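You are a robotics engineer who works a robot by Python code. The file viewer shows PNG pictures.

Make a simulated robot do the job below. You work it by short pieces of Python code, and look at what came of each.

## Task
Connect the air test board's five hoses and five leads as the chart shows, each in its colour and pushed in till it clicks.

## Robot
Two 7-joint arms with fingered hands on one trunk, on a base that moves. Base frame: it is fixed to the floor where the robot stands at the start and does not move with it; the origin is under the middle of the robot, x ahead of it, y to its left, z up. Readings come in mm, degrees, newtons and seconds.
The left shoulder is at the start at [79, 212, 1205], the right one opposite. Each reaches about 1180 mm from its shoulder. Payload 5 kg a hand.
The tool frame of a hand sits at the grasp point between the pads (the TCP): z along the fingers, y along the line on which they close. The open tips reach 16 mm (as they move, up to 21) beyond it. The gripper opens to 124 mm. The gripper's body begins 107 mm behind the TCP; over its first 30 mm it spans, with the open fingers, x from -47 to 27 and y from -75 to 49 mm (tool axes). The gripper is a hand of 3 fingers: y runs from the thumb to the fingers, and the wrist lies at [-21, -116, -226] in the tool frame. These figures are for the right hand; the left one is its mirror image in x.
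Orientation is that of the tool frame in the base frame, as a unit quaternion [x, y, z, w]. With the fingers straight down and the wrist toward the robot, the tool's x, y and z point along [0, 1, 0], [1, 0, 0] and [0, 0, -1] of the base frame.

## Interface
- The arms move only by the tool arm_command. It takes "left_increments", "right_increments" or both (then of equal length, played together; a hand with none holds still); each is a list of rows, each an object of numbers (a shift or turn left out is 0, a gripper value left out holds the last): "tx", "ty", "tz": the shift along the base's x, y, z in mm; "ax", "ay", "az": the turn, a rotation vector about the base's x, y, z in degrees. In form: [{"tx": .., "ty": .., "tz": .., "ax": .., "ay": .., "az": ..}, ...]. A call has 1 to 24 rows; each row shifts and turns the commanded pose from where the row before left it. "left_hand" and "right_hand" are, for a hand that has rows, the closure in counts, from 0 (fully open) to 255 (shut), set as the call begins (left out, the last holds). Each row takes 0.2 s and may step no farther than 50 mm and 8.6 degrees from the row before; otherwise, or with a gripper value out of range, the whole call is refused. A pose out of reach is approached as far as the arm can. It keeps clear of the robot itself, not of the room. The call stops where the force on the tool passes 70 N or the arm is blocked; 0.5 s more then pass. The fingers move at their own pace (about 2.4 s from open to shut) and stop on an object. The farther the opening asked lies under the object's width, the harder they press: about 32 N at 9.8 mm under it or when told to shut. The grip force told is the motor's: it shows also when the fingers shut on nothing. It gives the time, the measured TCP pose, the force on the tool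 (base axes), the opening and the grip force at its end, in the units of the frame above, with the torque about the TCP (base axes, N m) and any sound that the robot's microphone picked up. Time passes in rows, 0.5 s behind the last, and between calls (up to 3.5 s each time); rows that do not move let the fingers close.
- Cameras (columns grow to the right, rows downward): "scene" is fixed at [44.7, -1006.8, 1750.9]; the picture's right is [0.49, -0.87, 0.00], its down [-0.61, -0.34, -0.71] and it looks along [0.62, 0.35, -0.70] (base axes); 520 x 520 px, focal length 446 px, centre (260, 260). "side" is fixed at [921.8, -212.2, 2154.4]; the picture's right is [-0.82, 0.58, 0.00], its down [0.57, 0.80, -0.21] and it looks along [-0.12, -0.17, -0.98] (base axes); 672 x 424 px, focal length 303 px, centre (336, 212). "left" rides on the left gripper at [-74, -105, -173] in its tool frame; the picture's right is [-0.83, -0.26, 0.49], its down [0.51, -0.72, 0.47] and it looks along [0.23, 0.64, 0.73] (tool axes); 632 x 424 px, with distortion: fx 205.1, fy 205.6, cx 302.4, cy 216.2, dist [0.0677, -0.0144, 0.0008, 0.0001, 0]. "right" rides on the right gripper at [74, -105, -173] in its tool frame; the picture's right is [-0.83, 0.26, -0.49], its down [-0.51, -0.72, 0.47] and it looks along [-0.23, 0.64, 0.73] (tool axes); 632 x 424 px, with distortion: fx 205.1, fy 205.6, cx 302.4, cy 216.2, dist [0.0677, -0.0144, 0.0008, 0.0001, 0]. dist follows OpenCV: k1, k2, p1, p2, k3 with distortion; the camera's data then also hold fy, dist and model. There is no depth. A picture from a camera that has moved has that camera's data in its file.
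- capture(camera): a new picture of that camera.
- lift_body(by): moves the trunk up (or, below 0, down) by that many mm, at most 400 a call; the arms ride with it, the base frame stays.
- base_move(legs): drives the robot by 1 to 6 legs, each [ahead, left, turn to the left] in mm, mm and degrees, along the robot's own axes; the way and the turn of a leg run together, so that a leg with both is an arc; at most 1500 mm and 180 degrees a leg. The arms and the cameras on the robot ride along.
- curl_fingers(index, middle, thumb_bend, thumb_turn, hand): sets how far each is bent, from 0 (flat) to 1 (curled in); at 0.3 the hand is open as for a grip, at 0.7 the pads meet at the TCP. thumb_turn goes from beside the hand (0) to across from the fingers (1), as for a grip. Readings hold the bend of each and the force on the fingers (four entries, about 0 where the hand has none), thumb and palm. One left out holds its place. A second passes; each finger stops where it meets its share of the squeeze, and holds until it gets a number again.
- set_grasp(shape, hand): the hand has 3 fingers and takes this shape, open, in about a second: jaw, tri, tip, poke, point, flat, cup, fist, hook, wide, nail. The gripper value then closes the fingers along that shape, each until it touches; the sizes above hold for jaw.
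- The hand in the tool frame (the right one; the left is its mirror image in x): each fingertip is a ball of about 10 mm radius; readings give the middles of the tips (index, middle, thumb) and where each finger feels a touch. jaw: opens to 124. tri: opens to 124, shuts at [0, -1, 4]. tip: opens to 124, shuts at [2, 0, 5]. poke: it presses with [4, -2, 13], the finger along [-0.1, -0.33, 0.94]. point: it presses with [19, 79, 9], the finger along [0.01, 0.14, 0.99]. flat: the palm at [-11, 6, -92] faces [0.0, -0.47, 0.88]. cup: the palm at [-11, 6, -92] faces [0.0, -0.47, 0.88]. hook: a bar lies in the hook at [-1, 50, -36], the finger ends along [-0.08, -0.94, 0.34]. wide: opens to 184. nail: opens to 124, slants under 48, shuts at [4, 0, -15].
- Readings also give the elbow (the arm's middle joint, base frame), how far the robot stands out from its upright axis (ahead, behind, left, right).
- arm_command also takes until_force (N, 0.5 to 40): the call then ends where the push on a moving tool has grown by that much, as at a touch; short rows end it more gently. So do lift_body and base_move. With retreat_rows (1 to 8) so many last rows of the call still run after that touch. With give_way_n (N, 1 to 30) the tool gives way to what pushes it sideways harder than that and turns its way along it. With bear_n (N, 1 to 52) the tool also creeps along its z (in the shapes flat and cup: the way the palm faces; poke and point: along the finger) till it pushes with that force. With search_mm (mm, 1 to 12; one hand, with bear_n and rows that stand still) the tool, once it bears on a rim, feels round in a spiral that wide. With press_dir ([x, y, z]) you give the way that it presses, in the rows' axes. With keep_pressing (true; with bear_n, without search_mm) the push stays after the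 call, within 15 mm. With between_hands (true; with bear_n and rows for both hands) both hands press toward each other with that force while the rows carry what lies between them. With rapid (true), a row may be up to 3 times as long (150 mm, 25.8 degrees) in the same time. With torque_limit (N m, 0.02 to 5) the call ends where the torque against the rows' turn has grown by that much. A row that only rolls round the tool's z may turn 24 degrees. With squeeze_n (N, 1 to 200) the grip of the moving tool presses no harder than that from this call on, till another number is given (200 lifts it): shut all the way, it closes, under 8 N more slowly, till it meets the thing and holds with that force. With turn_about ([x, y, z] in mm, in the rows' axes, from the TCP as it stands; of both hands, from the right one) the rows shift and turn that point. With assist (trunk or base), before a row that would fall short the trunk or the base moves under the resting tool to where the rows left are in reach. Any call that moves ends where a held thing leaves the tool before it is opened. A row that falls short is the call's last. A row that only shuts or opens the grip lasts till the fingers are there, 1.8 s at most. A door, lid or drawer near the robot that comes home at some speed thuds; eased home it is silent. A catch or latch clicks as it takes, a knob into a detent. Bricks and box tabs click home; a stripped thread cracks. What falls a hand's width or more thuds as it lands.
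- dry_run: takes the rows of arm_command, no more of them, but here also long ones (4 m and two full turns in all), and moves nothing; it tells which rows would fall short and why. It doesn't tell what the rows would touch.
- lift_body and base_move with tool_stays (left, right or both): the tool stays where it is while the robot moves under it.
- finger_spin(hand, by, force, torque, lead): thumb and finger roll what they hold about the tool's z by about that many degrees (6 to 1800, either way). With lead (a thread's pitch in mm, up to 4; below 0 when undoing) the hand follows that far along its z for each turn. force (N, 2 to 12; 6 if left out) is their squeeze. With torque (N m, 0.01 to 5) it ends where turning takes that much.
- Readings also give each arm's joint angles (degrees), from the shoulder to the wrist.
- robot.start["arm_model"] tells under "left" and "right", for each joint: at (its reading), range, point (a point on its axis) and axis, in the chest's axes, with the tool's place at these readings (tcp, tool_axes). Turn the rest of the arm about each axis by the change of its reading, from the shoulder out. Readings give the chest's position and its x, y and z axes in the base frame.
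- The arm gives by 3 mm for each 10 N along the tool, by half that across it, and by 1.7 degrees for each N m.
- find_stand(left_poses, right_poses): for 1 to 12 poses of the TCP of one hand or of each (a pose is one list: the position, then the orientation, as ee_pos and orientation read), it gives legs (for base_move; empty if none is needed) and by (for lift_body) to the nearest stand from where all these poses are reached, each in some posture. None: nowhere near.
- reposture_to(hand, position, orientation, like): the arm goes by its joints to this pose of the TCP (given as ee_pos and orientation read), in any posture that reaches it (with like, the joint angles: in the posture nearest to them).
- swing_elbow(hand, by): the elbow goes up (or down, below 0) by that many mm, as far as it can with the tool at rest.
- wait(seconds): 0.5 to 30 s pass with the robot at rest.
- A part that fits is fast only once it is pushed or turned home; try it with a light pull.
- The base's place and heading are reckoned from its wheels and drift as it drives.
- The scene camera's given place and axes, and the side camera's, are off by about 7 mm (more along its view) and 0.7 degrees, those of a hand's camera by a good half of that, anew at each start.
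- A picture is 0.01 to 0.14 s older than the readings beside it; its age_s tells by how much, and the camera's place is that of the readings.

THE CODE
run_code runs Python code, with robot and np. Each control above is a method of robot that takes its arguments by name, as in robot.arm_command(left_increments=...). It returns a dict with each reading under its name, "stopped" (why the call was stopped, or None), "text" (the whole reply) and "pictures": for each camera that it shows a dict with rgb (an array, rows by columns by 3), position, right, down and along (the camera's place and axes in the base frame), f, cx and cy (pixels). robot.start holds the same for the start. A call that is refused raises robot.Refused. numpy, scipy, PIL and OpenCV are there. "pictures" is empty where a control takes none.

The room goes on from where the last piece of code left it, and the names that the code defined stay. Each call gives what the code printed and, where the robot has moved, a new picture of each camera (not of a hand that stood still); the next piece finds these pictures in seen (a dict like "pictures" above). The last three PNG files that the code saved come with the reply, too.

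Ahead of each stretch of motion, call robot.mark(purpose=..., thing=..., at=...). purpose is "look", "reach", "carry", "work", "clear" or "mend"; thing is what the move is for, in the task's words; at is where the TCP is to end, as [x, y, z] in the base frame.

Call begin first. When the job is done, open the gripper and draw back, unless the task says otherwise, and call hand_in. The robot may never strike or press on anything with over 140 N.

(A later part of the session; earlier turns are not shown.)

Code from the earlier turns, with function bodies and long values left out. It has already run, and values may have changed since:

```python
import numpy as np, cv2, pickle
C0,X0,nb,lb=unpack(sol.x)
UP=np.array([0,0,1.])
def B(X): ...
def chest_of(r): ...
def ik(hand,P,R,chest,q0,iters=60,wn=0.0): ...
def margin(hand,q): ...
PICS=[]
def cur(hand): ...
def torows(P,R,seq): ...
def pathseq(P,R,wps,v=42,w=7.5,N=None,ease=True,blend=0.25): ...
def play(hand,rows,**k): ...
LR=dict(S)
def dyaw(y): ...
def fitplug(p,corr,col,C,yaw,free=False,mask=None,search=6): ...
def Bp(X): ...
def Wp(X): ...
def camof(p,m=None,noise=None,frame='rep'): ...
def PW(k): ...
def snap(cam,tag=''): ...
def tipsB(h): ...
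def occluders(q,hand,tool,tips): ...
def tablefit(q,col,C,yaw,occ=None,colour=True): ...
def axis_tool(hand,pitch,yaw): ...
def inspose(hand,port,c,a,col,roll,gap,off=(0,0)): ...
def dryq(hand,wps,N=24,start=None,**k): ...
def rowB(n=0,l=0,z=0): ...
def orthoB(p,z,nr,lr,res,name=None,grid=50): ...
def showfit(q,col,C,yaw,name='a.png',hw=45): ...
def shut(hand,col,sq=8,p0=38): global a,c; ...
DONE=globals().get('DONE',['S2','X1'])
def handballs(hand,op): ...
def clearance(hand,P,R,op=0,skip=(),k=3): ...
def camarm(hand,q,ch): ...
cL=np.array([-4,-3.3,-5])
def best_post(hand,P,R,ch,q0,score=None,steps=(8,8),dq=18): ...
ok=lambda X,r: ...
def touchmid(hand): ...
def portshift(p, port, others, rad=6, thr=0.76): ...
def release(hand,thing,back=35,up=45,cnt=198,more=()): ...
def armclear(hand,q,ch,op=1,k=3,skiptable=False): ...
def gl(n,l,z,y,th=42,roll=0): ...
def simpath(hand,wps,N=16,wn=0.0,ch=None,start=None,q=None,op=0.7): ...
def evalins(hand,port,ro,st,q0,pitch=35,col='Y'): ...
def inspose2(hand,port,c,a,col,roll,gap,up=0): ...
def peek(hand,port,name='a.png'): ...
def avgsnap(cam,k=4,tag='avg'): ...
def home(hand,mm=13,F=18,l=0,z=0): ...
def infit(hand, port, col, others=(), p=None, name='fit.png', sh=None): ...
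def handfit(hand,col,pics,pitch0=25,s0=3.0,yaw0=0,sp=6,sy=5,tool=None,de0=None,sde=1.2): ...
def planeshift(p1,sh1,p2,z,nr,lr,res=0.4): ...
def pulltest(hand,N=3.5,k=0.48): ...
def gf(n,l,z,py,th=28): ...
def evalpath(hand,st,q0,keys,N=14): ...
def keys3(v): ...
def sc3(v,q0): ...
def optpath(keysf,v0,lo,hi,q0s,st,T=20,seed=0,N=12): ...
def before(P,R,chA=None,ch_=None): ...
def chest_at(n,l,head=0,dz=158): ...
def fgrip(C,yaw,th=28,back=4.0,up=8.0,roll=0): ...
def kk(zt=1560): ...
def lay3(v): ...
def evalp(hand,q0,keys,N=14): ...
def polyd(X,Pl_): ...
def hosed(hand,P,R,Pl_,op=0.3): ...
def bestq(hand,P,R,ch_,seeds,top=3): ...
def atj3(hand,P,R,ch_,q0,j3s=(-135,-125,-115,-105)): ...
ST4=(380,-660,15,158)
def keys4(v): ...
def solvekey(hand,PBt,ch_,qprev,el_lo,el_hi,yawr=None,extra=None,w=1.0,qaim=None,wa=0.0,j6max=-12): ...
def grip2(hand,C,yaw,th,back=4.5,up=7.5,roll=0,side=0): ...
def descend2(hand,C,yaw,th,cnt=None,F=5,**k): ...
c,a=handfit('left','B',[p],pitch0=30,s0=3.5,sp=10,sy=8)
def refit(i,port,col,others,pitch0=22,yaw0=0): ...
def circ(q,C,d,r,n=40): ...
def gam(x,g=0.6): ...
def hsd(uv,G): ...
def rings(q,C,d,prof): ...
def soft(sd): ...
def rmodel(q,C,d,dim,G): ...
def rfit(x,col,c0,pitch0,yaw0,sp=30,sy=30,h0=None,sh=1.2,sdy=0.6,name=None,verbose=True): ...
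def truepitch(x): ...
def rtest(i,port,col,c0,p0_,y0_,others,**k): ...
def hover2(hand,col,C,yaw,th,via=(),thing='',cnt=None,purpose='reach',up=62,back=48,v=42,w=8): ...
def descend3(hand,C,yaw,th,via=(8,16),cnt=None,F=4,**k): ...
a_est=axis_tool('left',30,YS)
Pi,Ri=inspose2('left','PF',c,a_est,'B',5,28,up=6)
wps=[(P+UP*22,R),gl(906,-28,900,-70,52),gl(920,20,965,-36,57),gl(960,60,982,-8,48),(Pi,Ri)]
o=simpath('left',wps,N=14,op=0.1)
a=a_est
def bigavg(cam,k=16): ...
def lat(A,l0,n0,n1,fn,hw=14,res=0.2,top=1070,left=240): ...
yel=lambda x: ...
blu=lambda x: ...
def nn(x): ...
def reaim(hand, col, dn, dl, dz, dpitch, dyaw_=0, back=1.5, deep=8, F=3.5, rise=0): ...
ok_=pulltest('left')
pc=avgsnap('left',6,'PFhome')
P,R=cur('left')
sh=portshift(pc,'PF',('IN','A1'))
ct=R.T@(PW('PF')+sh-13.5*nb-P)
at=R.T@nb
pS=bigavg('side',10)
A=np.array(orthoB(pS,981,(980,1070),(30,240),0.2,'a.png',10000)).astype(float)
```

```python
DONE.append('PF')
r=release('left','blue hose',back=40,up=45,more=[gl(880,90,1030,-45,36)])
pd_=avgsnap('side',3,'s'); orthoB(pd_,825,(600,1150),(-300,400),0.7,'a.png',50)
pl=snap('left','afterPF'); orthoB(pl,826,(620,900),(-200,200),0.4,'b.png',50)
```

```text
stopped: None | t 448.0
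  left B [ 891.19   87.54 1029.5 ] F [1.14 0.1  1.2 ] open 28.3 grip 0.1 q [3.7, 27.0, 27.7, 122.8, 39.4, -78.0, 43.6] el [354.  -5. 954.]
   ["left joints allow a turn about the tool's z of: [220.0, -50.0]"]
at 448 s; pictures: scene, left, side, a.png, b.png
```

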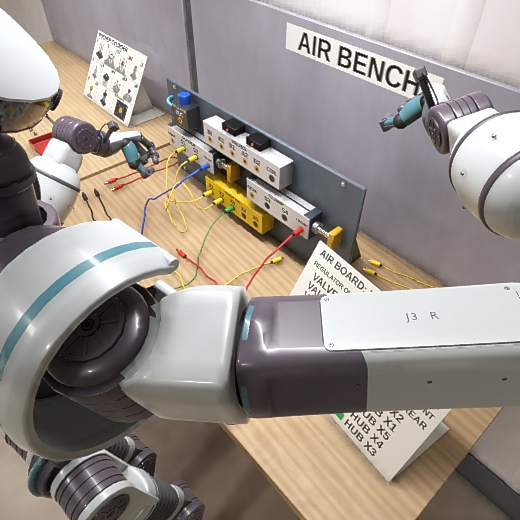

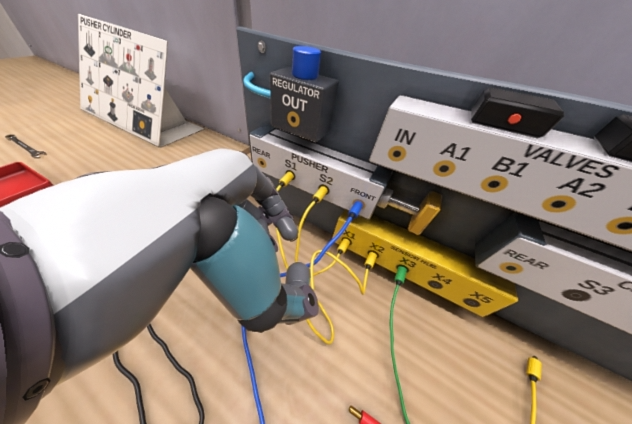

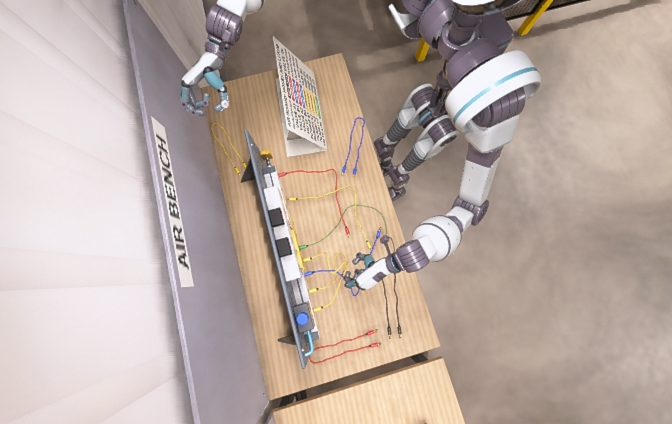

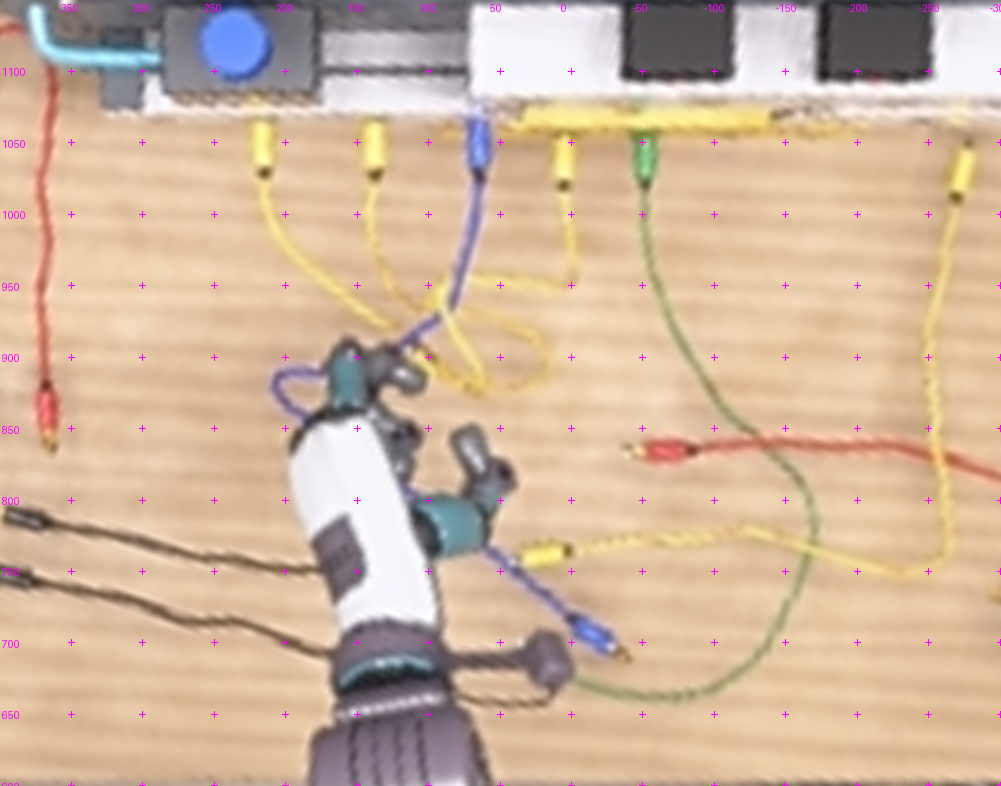

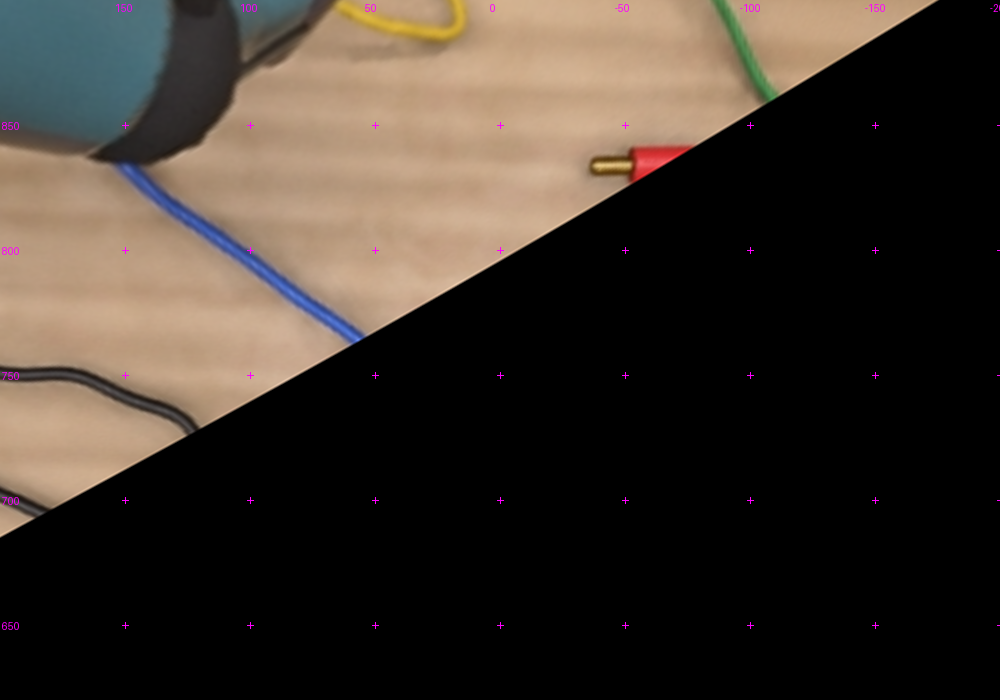

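```python
q=camof(pd_); Cb,yb,s=fitplug(q,None,'B',Wp([706,-17,827.5]),-127,search=5); print(Bp(Cb),yb,s)
def seg(n,l,yaw,L0,L1,z=827.5): d=B(dyaw(yaw)); return np.array([[n,l,z]+d*L0,[n,l,z]+d*L1])
OBS={'G':(seg(690,22,66,-14,14),7.3),'H3':(seg(762,19,98,-14,14),7.3)}
def obsd(hand,P,R,op=0.15):
    nm_,X,rad=handballs(hand,op); sx=1 if hand=='right' else -1; X=np.vstack([X,[-sx*18,36,-36]]); rad=np.r_[rad,10.5]; nm_=nm_+['knuckle']; XB=Bp(P+X@R.T); out=[]
    for k,(Pl_,r_) in OBS.items():
        ds=[polyd(x,Pl_)-rr-r_ for x,rr in zip(XB,rad)]; i=int(np.argmin(ds)); out.append((k,round(ds[i],1),nm_[i]))
    return out,round(float((XB[:,2]-rad).min()-820),1)
chN=chest_of(LR)
for yw,th,ro in ((-127,42,0),(-127,40,-5),(-120,40,-5),(-115,38,-4),(-112,36,0),(-108,34,0)):
    P_,R_=grip2('left',Cb,yw,th,back=4,up=6,roll=ro); q_,e_=ik('left',P_,R_,chN,np.array([10,50,0,80,95,-70,-25.]),60,0.0)
    print(yw,th,ro,obsd('left',P_,R_),np.round(q_),camarm('left',q_,chN))
for ro in (0,10,20,30): print(ro,evalins('left','B1',ro,(393,-446,8,158),[20,12,-17,105,-26,-91,103],pitch=27,col='B'))
print('ST4',[evalins('left','B1',ro,ST4,[20,12,-17,105,-26,-91,103],pitch=27,col='B') for ro in (0,15)])
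```

```text
[707.28 -12.98 827.5 ] -123.39187531591436 0.9384592507821738
-127 42 0 ([('G', np.float64(-9.2), 'thumb'), ('H3', np.float64(-1.9), 'knuckle')], 3.0) [ -5.  50.   1.  95. 103. -79. -37.] (70, 81)
-127 40 -5 ([('G', np.float64(-6.3), 'thumb'), ('H3', np.float64(-2.7), 'knuckle')], 1.6) [ -4.  51.  -1.  97.  99. -78. -32.] (64, 86)
-120 40 -5 ([('G', np.float64(-6.6), 'thumb'), ('H3', np.float64(-7.3), 'knuckle')], 1.6) [ -9.  51.   2.  99.  99. -73. -28.] (55, 93)
-115 38 -4 ([('G', np.float64(-7.0), 'thumb'), ('H3', np.float64(-7.7), 'knuckle')], 3.3) [-13.  50.   5. 102.  98. -68. -26.] (47, 97)
-112 36 0 ([('G', np.float64(-8.4), 'thumb'), ('H3', np.float64(-4.8), 'knuckle')], 3.2) [-16.  49.   9. 104.  98. -64. -28.] (45, 97)
-108 34 0 ([('G', np.float64(-7.6), 'thumb'), ('H3', np.float64(-3.3), 'knuckle')], 3.3) [-19.  49.  10. 106.  95. -60. -25.] (37, 101)
0 (15, [32.0, -7.0, 5.0, 116.0, -40.0, -100.0, 66.0], [606.0, -262.0, 957.0])
10 (10, [35.0, -8.0, 10.0, 115.0, -33.0, -105.0, 66.0], [626.0, -266.0, 969.0])
20 (6, [43.0, 42.0, -28.0, 114.0, 30.0, -109.0, 126.0], [565.0, 102.0, 1098.0])
30 (13, [43.0, 46.0, -27.0, 113.0, 42.0, -102.0, 130.0], [549.0, 124.0, 1116.0])
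ST4 [(25, [42.0, 2.0, 14.0, 99.0, -26.0, -90.0, 59.0], [613.0, -359.0, 998.0]), (25, [54.0, 51.0, -38.0, 95.0, 37.0, -90.0, 112.0], [486.0, -47.0, 1177.0])]
at 448 s; pictures: none, as the robot has not moved
```

```python
for fw in (0,6,10,14):
    P_,R_=grip2('left',Cb,-127,39,back=4-fw,up=6,roll=-3); print(fw,obsd('left',P_,R_))
out=hover2('left','B',Cb,-124,39,via=[gl(790,70,980,-90,38)],thing='blue hose plug (for VALVE B1)',cnt=210,up=60,back=35)
```

```text
0 ([('G', np.float64(-7.3), 'thumb'), ('H3', np.float64(-2.0), 'knuckle')], 3.4)
6 ([('G', np.float64(-7.5), 'thumb'), ('H3', np.float64(3.5), 'knuckle')], 3.4)
10 ([('G', np.float64(-6.7), 'thumb'), ('H3', np.float64(7.3), 'knuckle')], 3.4)
14 ([('G', np.float64(-4.9), 'thumb'), ('H3', np.float64(9.9), 'middle')], 3.4)
every row is in reach
  worst ((45, 'table', 'palm'), array([708., -15., 818.]), array([ -5.,  35.,  15.,  98.,  88., -91., -35.]), np.float64(0.0), array([281.,  40., 990.]))
  end ((45, 'table', 'palm'), array([708., -15., 818.]), array([ -5.,  35.,  15.,  98.,  88., -91., -35.]), np.float64(0.0), array([281.,  40., 990.])) max err 0.0
  camarm (77, 75)
stopped: None | t 450.9
  left B [738.55   8.15 882.8 ] F [ 0.23 -0.34 -0.5 ] open 22.5 grip 0.1 q [-1.4, 37.9, 17.7, 98.9, 91.6, -95.7, -30.0] el [ 317.   62. 1007.]
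   ["left joints allow a turn about the tool's z of: [140.0, -190.0]"]
plug [704.88 -17.72 827.5 ] -124.9 294
at 451 s; pictures: scene, left, side, a.png
```

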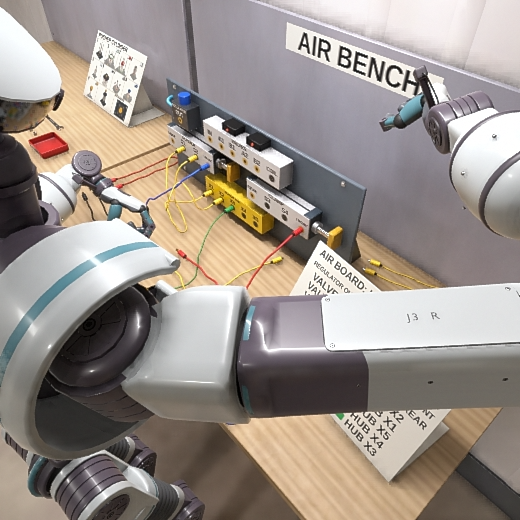

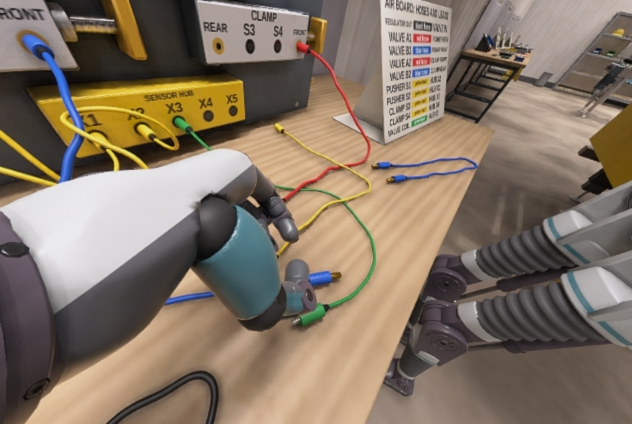

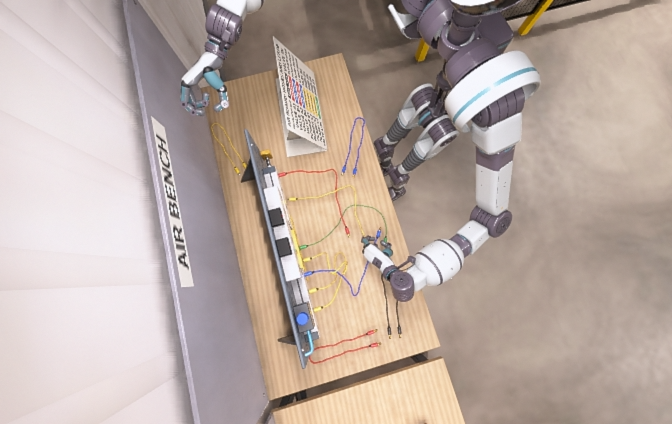

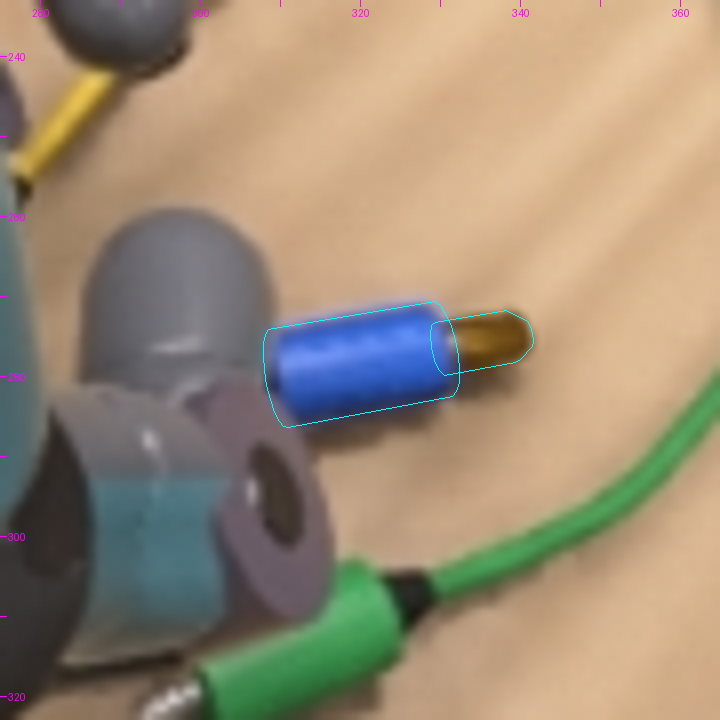

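```python
Cb,yb=out; ph=PICS[-1]; q=camof(ph); oc=occluders(q,'left',cur('left'),LR['left_fingertips'])
Cg,yg,s=fitplug(q,None,'G',Wp([688,22,827.5]),66,search=8); Cg,yg,s=tablefit(q,'G',Cg,yg,oc,colour=False); print(Bp(Cg),yg,s); showfit(q,'G',Cg,yg)
g=Bp(Cg); OBS['G']=(seg(g[0],g[1],yg,-8,8),7.3); v=B(Cg-Cb); dB=B(dyaw(yb)); print('G along %.1f lateral %.1f'%(v@dB,v@np.cross([0,0,1.],dB)))
for yw,ro,sd in ((-125,-3,0),(-125,-3,2.5),(-118,-3,2.5),(-132,-3,2.5)):
  print(yw,ro,sd,[obsd('left',*grip2('left',Cb,yw,39,back=4-fw,up=6,roll=ro,side=sd))[0] for fw in (0,12)])
```

```text
[684.46  21.31 827.5 ] 73.27903268697163 142.9049182441394
G along -20.4 lateral -39.1
-125 -3 0 [[('G', np.float64(-6.2), 'thumb'), ('H3', np.float64(1.5), 'knuckle')], [('G', np.float64(-0.7), 'thumb'), ('H3', np.float64(11.3), 'middle')]]
-125 -3 2.5 [[('G', np.float64(-5.9), 'thumb'), ('H3', np.float64(2.0), 'knuckle')], [('G', np.float64(-0.9), 'thumb'), ('H3', np.float64(11.0), 'middle')]]
-118 -3 2.5 [[('G', np.float64(-5.0), 'thumb'), ('H3', np.float64(-3.1), 'knuckle')], [('G', np.float64(2.3), 'thumb'), ('H3', np.float64(8.3), 'knuckle')]]
-132 -3 2.5 [[('G', np.float64(-5.4), 'thumb'), ('H3', np.float64(4.7), 'middle')], [('G', np.float64(-3.4), 'thumb'), ('H3', np.float64(13.8), 'middle')]]
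at 451 s; pictures: a.png
```

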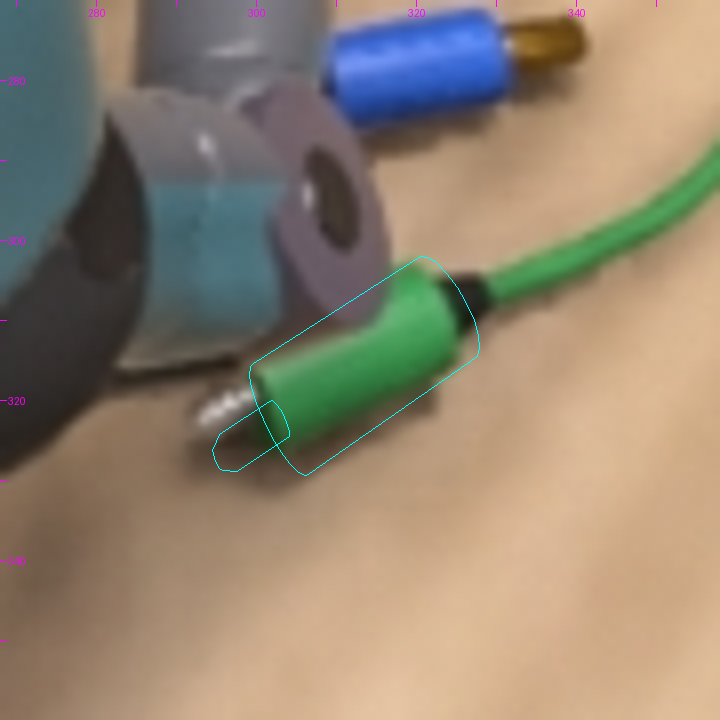

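```python
def precheck(hand,col,C,yaw):
    p=snap(hand,'pre'); q=camof(p); oc=occluders(q,hand,cur(hand),LR[hand+'_fingertips']); C2_,y2_,s=tablefit(q,col,C,yaw,oc,colour=False); showfit(q,col,C2_,y2_)
    t=np.array(tipsB(hand)); m=(t[0]+t[2])/2-Bp(C2_); dB=B(dyaw(y2_)); print('  plug',np.round(Bp(C2_),1),round(y2_,1),'balls: behind %.1f left %.1f up %.1f'%(-m@dB,m@np.cross([0,0,1.],dB),m[2]),'z',t[0][2],t[2][2],'ff',LR[hand+'_finger forces']); return C2_,y2_
Pg,Rg=grip2('left',Cb,-124,39,back=4.5,up=5.6,roll=-3,side=1.5); d=dyaw(-125)
P,R=cur('left'); seq=pathseq(P,R,[(Pg+12*d+UP*20,Rg),(Pg+12*d+UP*1,Rg)],v=12,w=4,blend=0.15)+[(Pg+k*d+UP*0.5*(k>0),Rg) for k in (9,6,3,0)]
r=play('left',torows(P,R,seq),until_force=5); print(B(cur('left')[0]-Pg)); Cb,yb=precheck('left','B',Cb,yb)
```

```text
stopped: stopped in row 13 (left hand): the force on the tool changed by as much as was asked; the commanded pose now lies on the row's line, as far along as the tool got | t 455.7
  left B [717.12 -26.43 819.8 ] F [-0.3 -1.5  3. ] open 22.5 grip 0.0 q [-5.1, 35.2, 14.3, 99.6, 86.1, -91.4, -31.1] el [294.  41. 991.]
   ['left_touch: [-, -, [8.0, -35.8, -15.7]]', "left joints allow a turn about the tool's z of: [150.0, -190.0]", "stopped in row 13 (left hand): the force on the tool changed by as much as was asked; the commanded pose now lies on the row's line, as far along as the tool got"]
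[-1.86 -2.88  1.  ]
  plug [704.4 -14.9 827.5] -130.1 balls: behind 0.7 left 5.3 up 6.2 z 833.3 834.2 ff [0.0, 0.1, 0.0, 0.0, 3.9, 0.0]
at 456 s; pictures: scene, left, side, a.png
```

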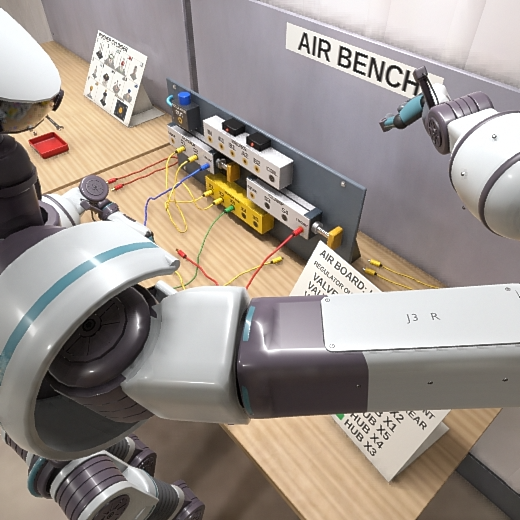

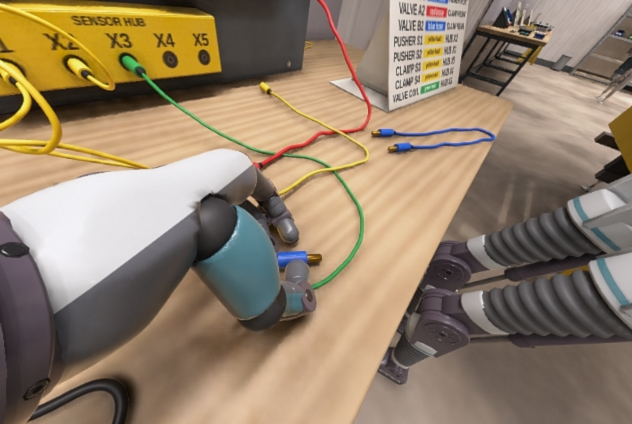

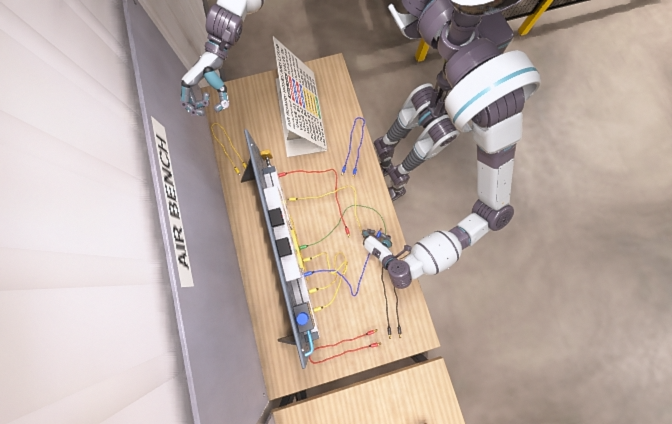

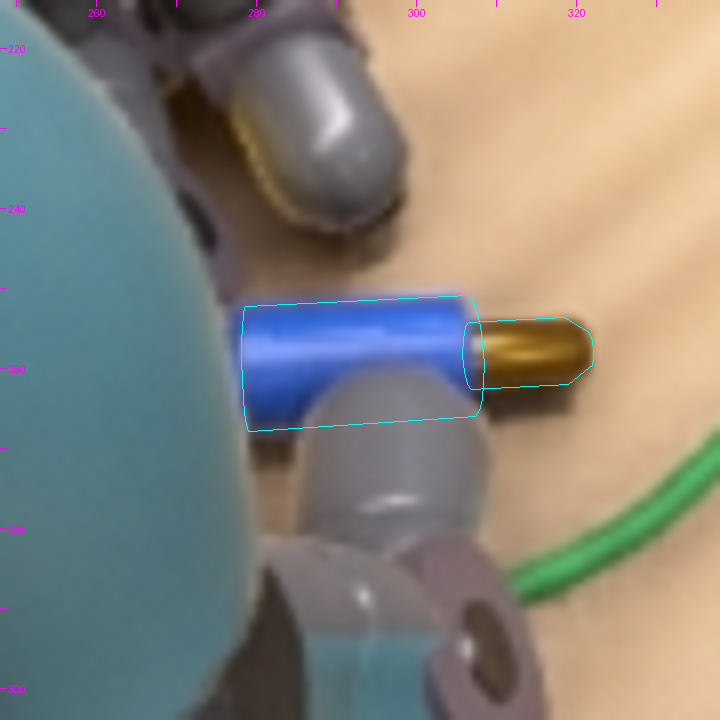

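```python
dB=B(dyaw(-127)); sB=np.cross([0,0,1.],dB)
st_=lambda f,s,z: rowB(*(f*dB+s*sB+np.array([0,0,z])))
r=play('left',[st_(-0.5,-0.3,0.9),st_(-1.5,-1,0.1),st_(-1.5,-1,0),st_(-0.7,-0.5,-0.6)],until_force=6); Cb,yb=precheck('left','B',Cb,yb)
```

```text
stopped: None | t 457.3
  left B [717.4  -21.42 820.2 ] F [-0.37 -1.31  3.8 ] open 22.3 grip 0.2 q [-4.9, 35.5, 14.5, 99.1, 86.4, -91.6, -31.5] el [294.  41. 994.]
   ['left_touch: [-, -, [7.5, -35.7, -16.6]]', "left joints allow a turn about the tool's z of: [140.0, -190.0]"]
  plug [704.8 -11.  827.5] -131.6 balls: behind 0.9 left 4.8 up 7.2 z 833.7 835.8 ff [0.0, 0.0, 0.0, 0.0, 3.3, 0.1]
at 457 s; pictures: scene, left, side, a.png
```

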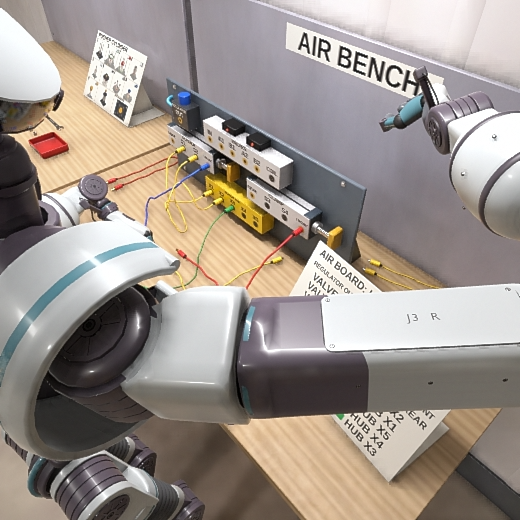

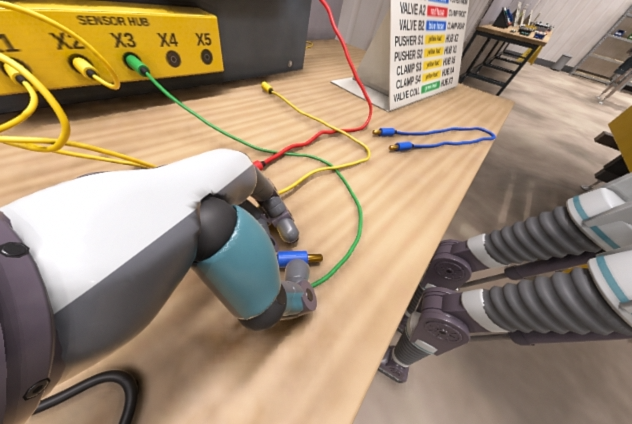

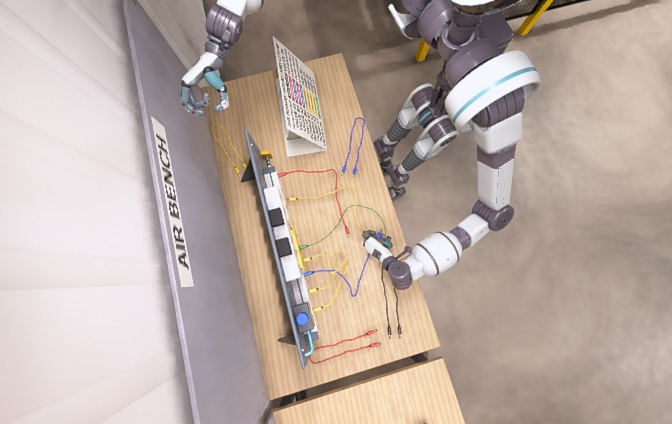

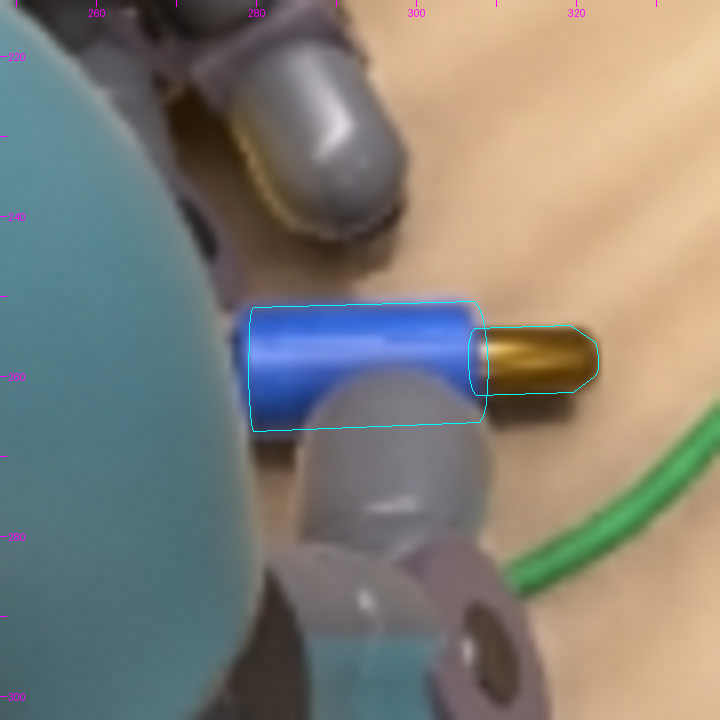

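```python
r=play('left',[st_(0,-1,0.3),st_(0,-1,0),st_(-1.5,-0.5,0),st_(-2,0,0),st_(-1.5,0,0)],left_hand=184,until_force=7); Cb,yb=precheck('left','B',Cb,yb)
```

```text
stopped: None | t 459.2
  left B [716.66 -14.23 818.1 ] F [0.31 0.33 1.8 ] open 35.0 grip 0.1 q [-4.7, 35.8, 14.6, 98.3, 86.7, -91.8, -32.0] el [295.  41. 993.]
   ['left_touch: [-, -, [7.7, -39.6, -16.1]]', "left joints allow a turn about the tool's z of: [140.0, -190.0]"]
  plug [708.5  -9.  827.5] -134.3 balls: behind 3.0 left -3.4 up 5.0 z 830.8 834.1 ff [0.1, 0.0, 0.1, 0.1, 1.7, 0.0]
at 459 s; pictures: scene, left, side, a.png
```

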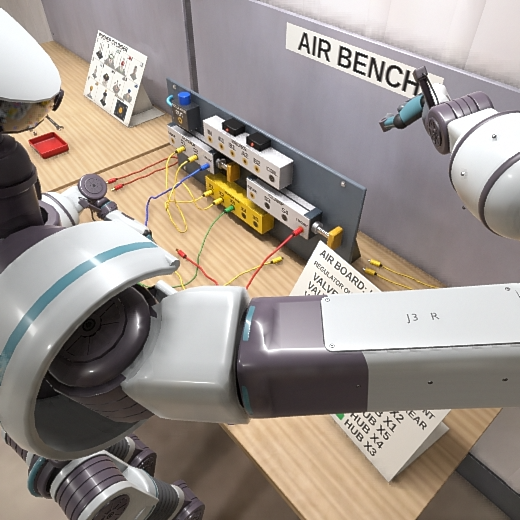

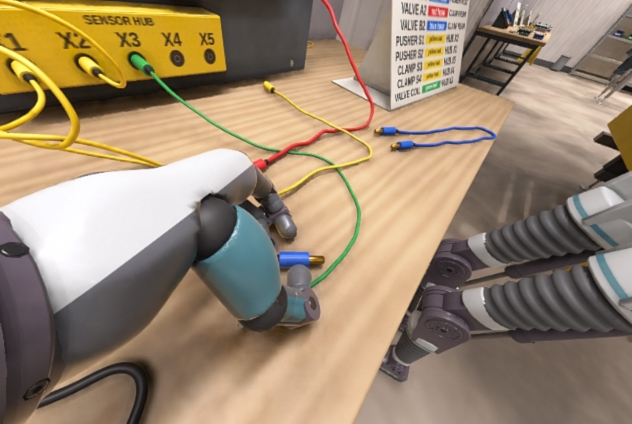

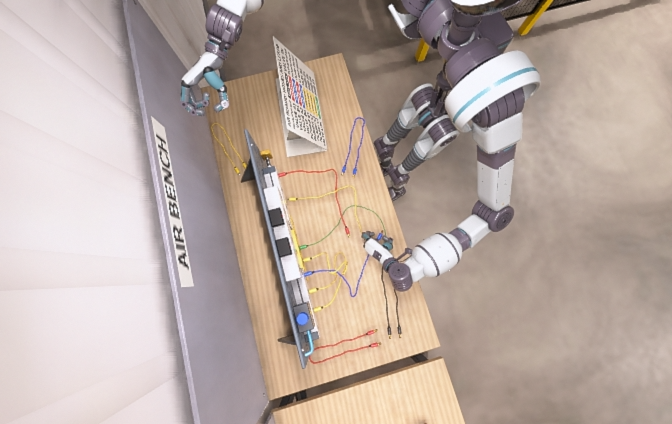

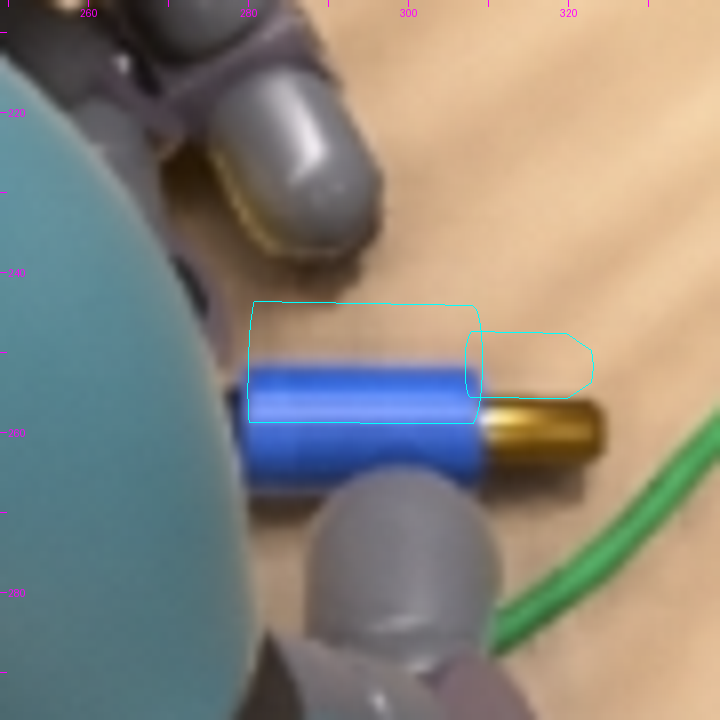

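```python
def precheck(hand,col,C,yaw):
    p=snap(hand,'pre'); q=camof(p); oc=occluders(q,hand,cur(hand),LR[hand+'_fingertips']); C1_,y1_,s=fitplug(q,None,col,C,yaw,search=10); C2_,y2_,s=tablefit(q,col,C1_,y1_,oc,colour=False); showfit(q,col,C2_,y2_)
    t=np.array(tipsB(hand)); m=(t[0]+t[2])/2-Bp(C2_); dB=B(dyaw(y2_)); print('  plug',np.round(Bp(C2_),1),round(y2_,1),'balls: behind %.1f left %.1f up %.1f'%(-m@dB,m@np.cross([0,0,1.],dB),m[2]),'z',t[0][2],t[2][2],'ff',LR[hand+'_finger forces']); return C2_,y2_
Cb,yb=precheck('left','B',Cb,-130)
Pg,Rg=grip2('left',Cb,-129,38,back=5,up=5.8,roll=-3,side=-1.0); P,R=cur('left'); print(B(Pg-P))
seq=[(P+UP*4,R),(P+UP*8,R)]+pathseq(P+UP*8,R,[(Pg+UP*8,Rg)],N=3,ease=False)+[(Pg+UP*k,Rg) for k in (5,2.5,0)]
r=play('left',torows(P,R,seq),left_hand=203,until_force=6); Cb,yb=precheck('left','B',Cb,yb)
```

```text
plug [701.9  -3.1 827.5] -133.7 balls: behind 3.3 left 5.5 up 5.0 z 830.8 834.1 ff [0.1, 0.0, 0.1, 0.1, 1.7, 0.0]
[-2.35  7.38  0.79]
stopped: None | t 461.5
  left B [716.3   -7.22 820.9 ] F [-1.07 -0.29  4.4 ] open 25.0 grip 0.1 q [-2.8, 37.6, 12.6, 96.7, 87.5, -94.5, -35.6] el [ 305.   53. 1001.]
   ['left_touch: [-, -, [6.1, -32.2, -13.6]]', "left joints allow a turn about the tool's z of: [140.0, -190.0]"]
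  plug [705.6  -6.5 827.5] -134.9 balls: behind 6.9 left -3.3 up 8.5 z 834.2 837.9 ff [0.0, 0.0, 0.0, 0.0, 4.9, 0.0]
at 462 s; pictures: scene, left, side, a.png
```

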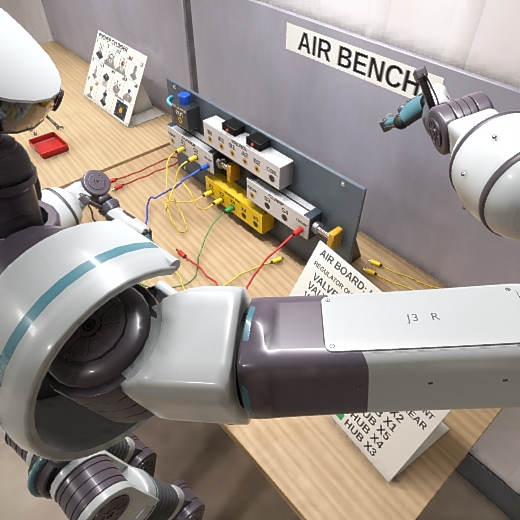

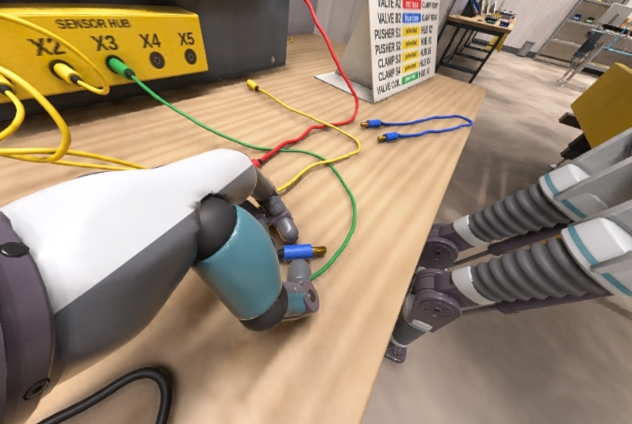

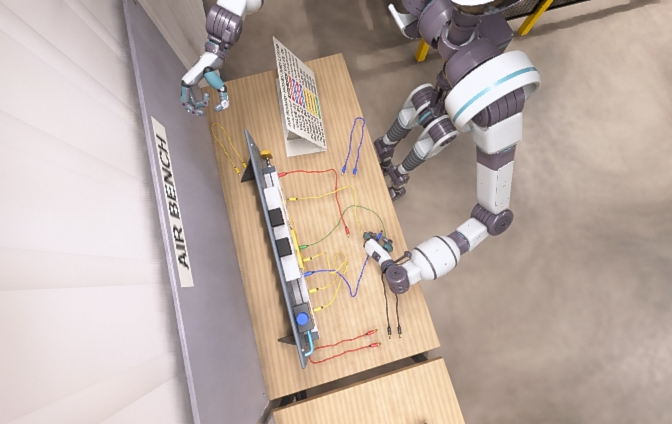

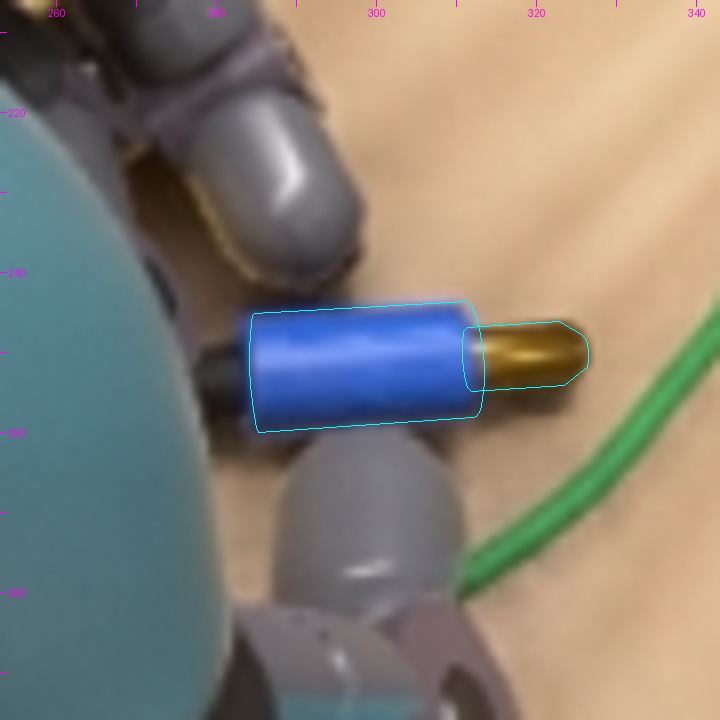

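```python
dB=B(dyaw(-131)); sB=np.cross([0,0,1.],dB)
r=play('left',[st_(0.8,1.8,0.3),st_(0.8,1.8,0)],until_force=5); print(tipsB('left'),r['left_finger forces'])
shut('left','B',11,38); YS=np.degrees(np.arcsin(a[1]))
```

```text
stopped: None | t 463.2
  left B [716.88 -11.38 821.1 ] F [-0.96  0.29  2.7 ] open 25.4 grip 0.1 q [-2.7, 37.4, 12.3, 97.1, 87.3, -94.3, -35.2] el [308.  50. 999.]
   ['left_touch: [-, -, [8.5, -34.6, -15.0]]', "left joints allow a turn about the tool's z of: [140.0, -190.0]"]
[[725.5, -18.4, 834.4], [731.1, 27.9, 858.7], [691.9, 12.8, 836.4]] [0.0, 0.0, 0.0, 0.1, 2.7, 0.0]
stopped: None | t 465.1
  left B [716.34 -11.37 820.7 ] F [0.62 0.34 0.4 ] open 7.1 grip 4.7 q [-2.7, 37.3, 12.3, 96.9, 87.4, -94.3, -35.4] el [305.  56. 998.]
   ['left_mean force: [-0.14, -0.15, 1.31]', 'left_touch: [[-0.3, 3.9, -6.4], -, [-0.6, -12.8, -9.9]]', 'right_mean force: [-0.02, 0.15, 0.01]', "left joints allow a turn about the tool's z of: [140.0, -190.0]"]
  tips [[-5.0, 12.2, -14.4], [12.2, -4.7, -66.2], [-3.1, -16.3, -15.7]] ff [4.1, 0.0, 0.0, 0.0, 4.7, 0.0] bend [0.74, 0.98, 0.5, 1.0] mom [0.03 0.03 0.01]
  tips [[717.1, -12.7, 834.5], [734.0, 32.4, 865.3], [696.4, 7.1, 835.8]] touch [[709.5, -8.1, 825.7], None, [697.9, 3.8, 829.5]]
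in hand: centre [-2.97 -2.91 -6.54] pitch 36.8 yaw -5.3 along 4.2 dy -0.47 h 7.5 (prior 6.8) score 317
at 465 s; pictures: scene, left, side, fit.png
```

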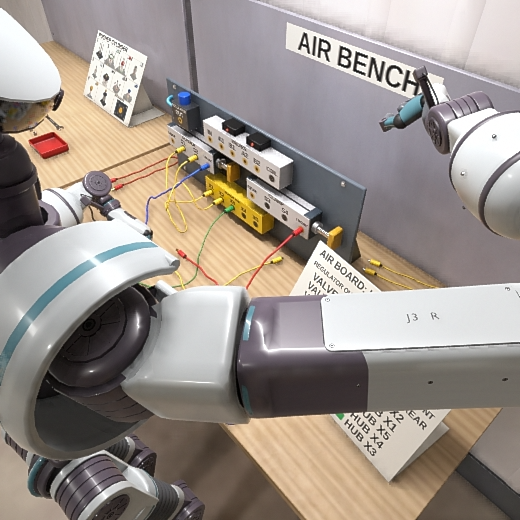

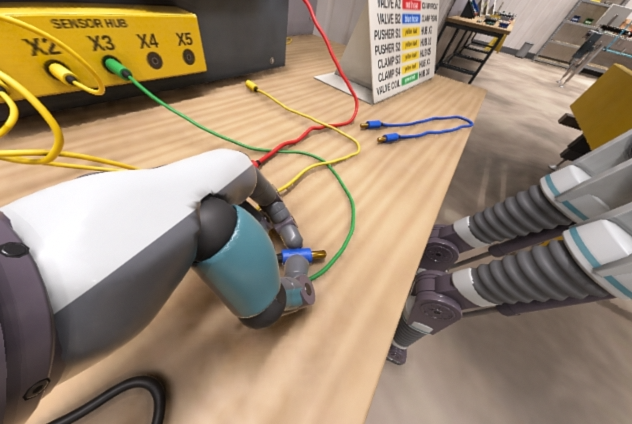

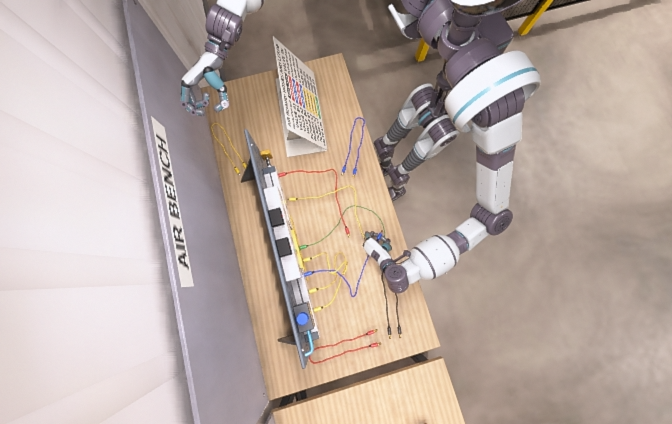

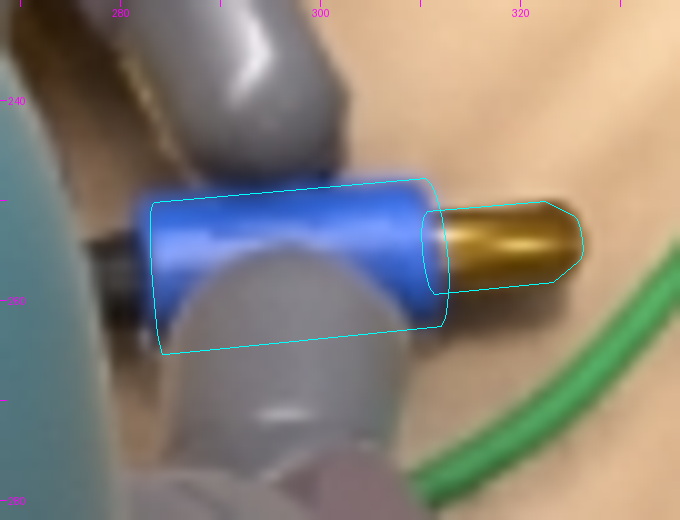

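```python
for pt in (10,20,30):
    print(pt,[(ro,)+evalins('left','B1',ro,(393,-446,8,158),[20,12,-17,105,-26,-91,103],pitch=pt,col='B')[:2] for ro in (-10,0,15,30)])
    print('   ST4',[(ro,)+evalins('left','B1',ro,ST4,[20,12,-17,105,-26,-91,103],pitch=pt,col='B')[:2] for ro in (-10,0,15)])
P,R=cur('left'); a_est=axis_tool('left',25,YS)
Pi,Ri=inspose2('left','B1',c,a_est,'B',-3,28,up=6)
wps=[(P+UP*22,R),gl(740,-10,905,-118,52),gl(830,-40,1000,-80,62),gl(920,-55,1070,-35,60),gl(965,-55,1082,-8,46),(Pi,Ri)]
print(dryq('left',wps)); o=simpath('left',wps,N=14,op=0.1)
for x in o: print(x[1],x[2],x[4],camarm('left',x[2],chest_of(LR)))
```

```text
Traceback (most recent call last):
  File "code255", line 2, in <module>
    print(pt,[(ro,)+evalins('left','B1',ro,(393,-446,8,158),[20,12,-17,105,-26,-91,103],pitch=pt,col='B')[:2] for ro in (-10,0,15,30)])
                    ~~~~~~~^^^^^^^^^^^^^^^^^^^^^^^^^^^^^^^^^^^^^^^^^^^^^^^^^^^^^^^^^^^^^^^^^^^^^^^^^^^^^^
  File "code109", line 5, in evalins
    s_,q2,el=best_post(hand,P_,R_,ch_,q_,sc,(6,6),14); return round(s_),np.round(q2).tolist(),np.round(el).tolist()
             ~~~~~~~~~^^^^^^^^^^^^^^^^^^^^^^^^^^^^^^^
  File "code74", line 5, in best_post
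    out.append((score(q_) if score else margin(hand,q_),q_,el))
                ~~~~~^^^^
  File "code109", line 4, in sc
    cl=[c_ for c_ in armclear(hand,q,ch_,0,12) if c_[2] not in ('index','thumb','middle','cam','palm')]; return min(cl[0][0]/2.5,margin(hand,q))
                                                                                                                    ~~^^^
IndexError: list index out of range
at 465 s; pictures: none, as the robot has not moved
```

```python
def evalins(hand,port,ro,st,q0,pitch=35,col='Y'):
    ch_=chest_at(*st); P_,R_=inspose(hand,port,cL*([1,1,1] if hand=='left' else [-1,1,1]),axis_tool(hand,pitch,-3),col,ro,-10); q_,e_=ik(hand,P_,R_,ch_,np.array(q0,float),50,0.0)
    def sc(q):
        cl=[c_ for c_ in armclear(hand,q,ch_,0,12) if c_[2] not in ('index','thumb','middle','cam','palm')]; return min(cl[0][0]/2.5 if cl else 99,margin(hand,q))
    s_,q2,el=best_post(hand,P_,R_,ch_,q_,sc,(6,6),14); return round(s_),[int(x) for x in np.round(q2)],[int(x) for x in np.round(el)]
for pt in (10,20,30):
    print(pt,[(ro,)+evalins('left','B1',ro,(393,-446,8,158),[20,12,-17,105,-26,-91,103],pitch=pt,col='B')[:2] for ro in (-10,0,15,30)])
    print('   ST4',[(ro,)+evalins('left','B1',ro,ST4,[20,12,-17,105,-26,-91,103],pitch=pt,col='B')[:2] for ro in (-10,0,15)])
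P,R=cur('left'); a_est=axis_tool('left',25,YS)
Pi,Ri=inspose2('left','B1',c,a_est,'B',-3,28,up=6)
wps=[(P+UP*22,R),gl(740,-10,905,-118,52),gl(830,-40,1000,-80,62),gl(920,-55,1070,-35,60),gl(965,-55,1082,-8,46),(Pi,Ri)]
print(dryq('left',wps)); o=simpath('left',wps,N=14,op=0.1)
for x in o: print(x[1],x[2],x[4],camarm('left',x[2],chest_of(LR)))
```

```text
10 [(-10, 10, [38, -13, 5, 106, -62, -102, 55]), (0, 6, [40, -12, 8, 106, -54, -109, 54]), (15, 3, [48, -20, 24, 105, -53, -110, 46]), (30, 22, [81, 57, -74, 102, 72, -93, 133])]
   ST4 [(-10, 20, [47, -3, 13, 91, -48, -92, 51]), (0, 17, [50, -3, 17, 89, -43, -98, 49]), (15, 13, [58, -7, 30, 85, -42, -102, 43])]
20 [(-10, 12, [33, -11, 3, 111, -55, -98, 62]), (0, 10, [36, -9, 5, 112, -47, -105, 62]), (15, 5, [43, -18, 21, 111, -45, -107, 54]), (30, 13, [55, 52, -41, 108, 53, -102, 134])]
   ST4 [(-10, 25, [41, 2, 8, 97, -38, -90, 60]), (0, 19, [45, 2, 13, 95, -32, -96, 58]), (15, 18, [58, 48, -39, 91, 37, -97, 108])]
30 [(-10, 17, [28, -6, 0, 116, -49, -94, 71]), (0, 15, [31, -8, 5, 116, -42, -98, 70]), (15, 9, [35, -10, 12, 115, -32, -106, 69]), (30, 10, [41, 43, -23, 114, 37, -105, 131])]
   ST4 [(-10, 29, [36, 9, 4, 101, -28, -86, 71]), (0, 23, [39, 8, 8, 100, -22, -92, 69]), (15, 25, [53, 50, -37, 96, 34, -90, 116])]
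every row is in reach
  worst ((44, 'table', 'elbow'), array([ 994.,  -52., 1072.]), array([  27.,   -5.,   -0.,  121.,  -43., -101.,   74.]), np.float64(0.0), array([ 563., -247.,  936.]))
  end ((44, 'table', 'elbow'), array([ 994.,  -52., 1072.]), array([  27.,   -5.,   -0.,  121.,  -43., -101.,   74.]), np.float64(0.0), array([ 563., -247.,  936.])) max err 0.0
[721.  -9. 872.] [ -1.  37.  16.  98.  93. -96. -27.] [305.  57. 999.] (69, 82)
[744. -12. 908.] [  0.  35.  18.  97.  97. -95. -18.] [314.  48. 991.] (56, 92)
[769. -20. 936.] [ -1.  33.  22. 101.  97. -89.  -9.] [306.  31. 980.] (38, 100)
[795. -28. 963.] [ -2.  30.  25. 106.  95. -83.   0.] [298.  11. 969.] (19, 106)
[820. -37. 990.] [ -3.  27.  26. 111.  90. -76.  11.] [292. -10. 958.] (-4, 107)
[ 844.  -42. 1011.] [ -4.  24.  27. 117.  81. -69.  21.] [286. -31. 948.] (-25, 105)
[ 866.  -46. 1028.] [ -4.  21.  26. 123.  68. -63.  34.] [285. -53. 939.] (-48, 96)
[ 888.  -50. 1045.] [ -3.  18.  24. 128.  52. -61.  46.] [298. -83. 925.] (-65, 86)
[ 910.  -53. 1062.] [  0.  12.  21. 132.  34. -64.  57.] [ 329. -127.  909.] (-78, 74)
[ 929.  -55. 1072.] [  5.   6.  17. 135.  15. -70.  65.] [ 372. -170.  900.] (-87, 64)
[ 946.  -55. 1077.] [ 10.   2.  12. 135.  -3. -78.  69.] [ 421. -203.  899.] (-89, 60)
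[ 962.  -55. 1081.] [ 15.  -2.   7. 133. -20. -85.  72.] [ 469. -230.  906.] (-89, 61)
[ 978.  -53. 1077.] [ 21.  -4.   3. 128. -33. -93.  74.] [ 517. -242.  919.] (-86, 65)
[ 994.  -52. 1072.] [  27.   -5.   -0.  121.  -43. -101.   74.] [ 563. -247.  936.] (-79, 73)
at 465 s; pictures: scene, side
```

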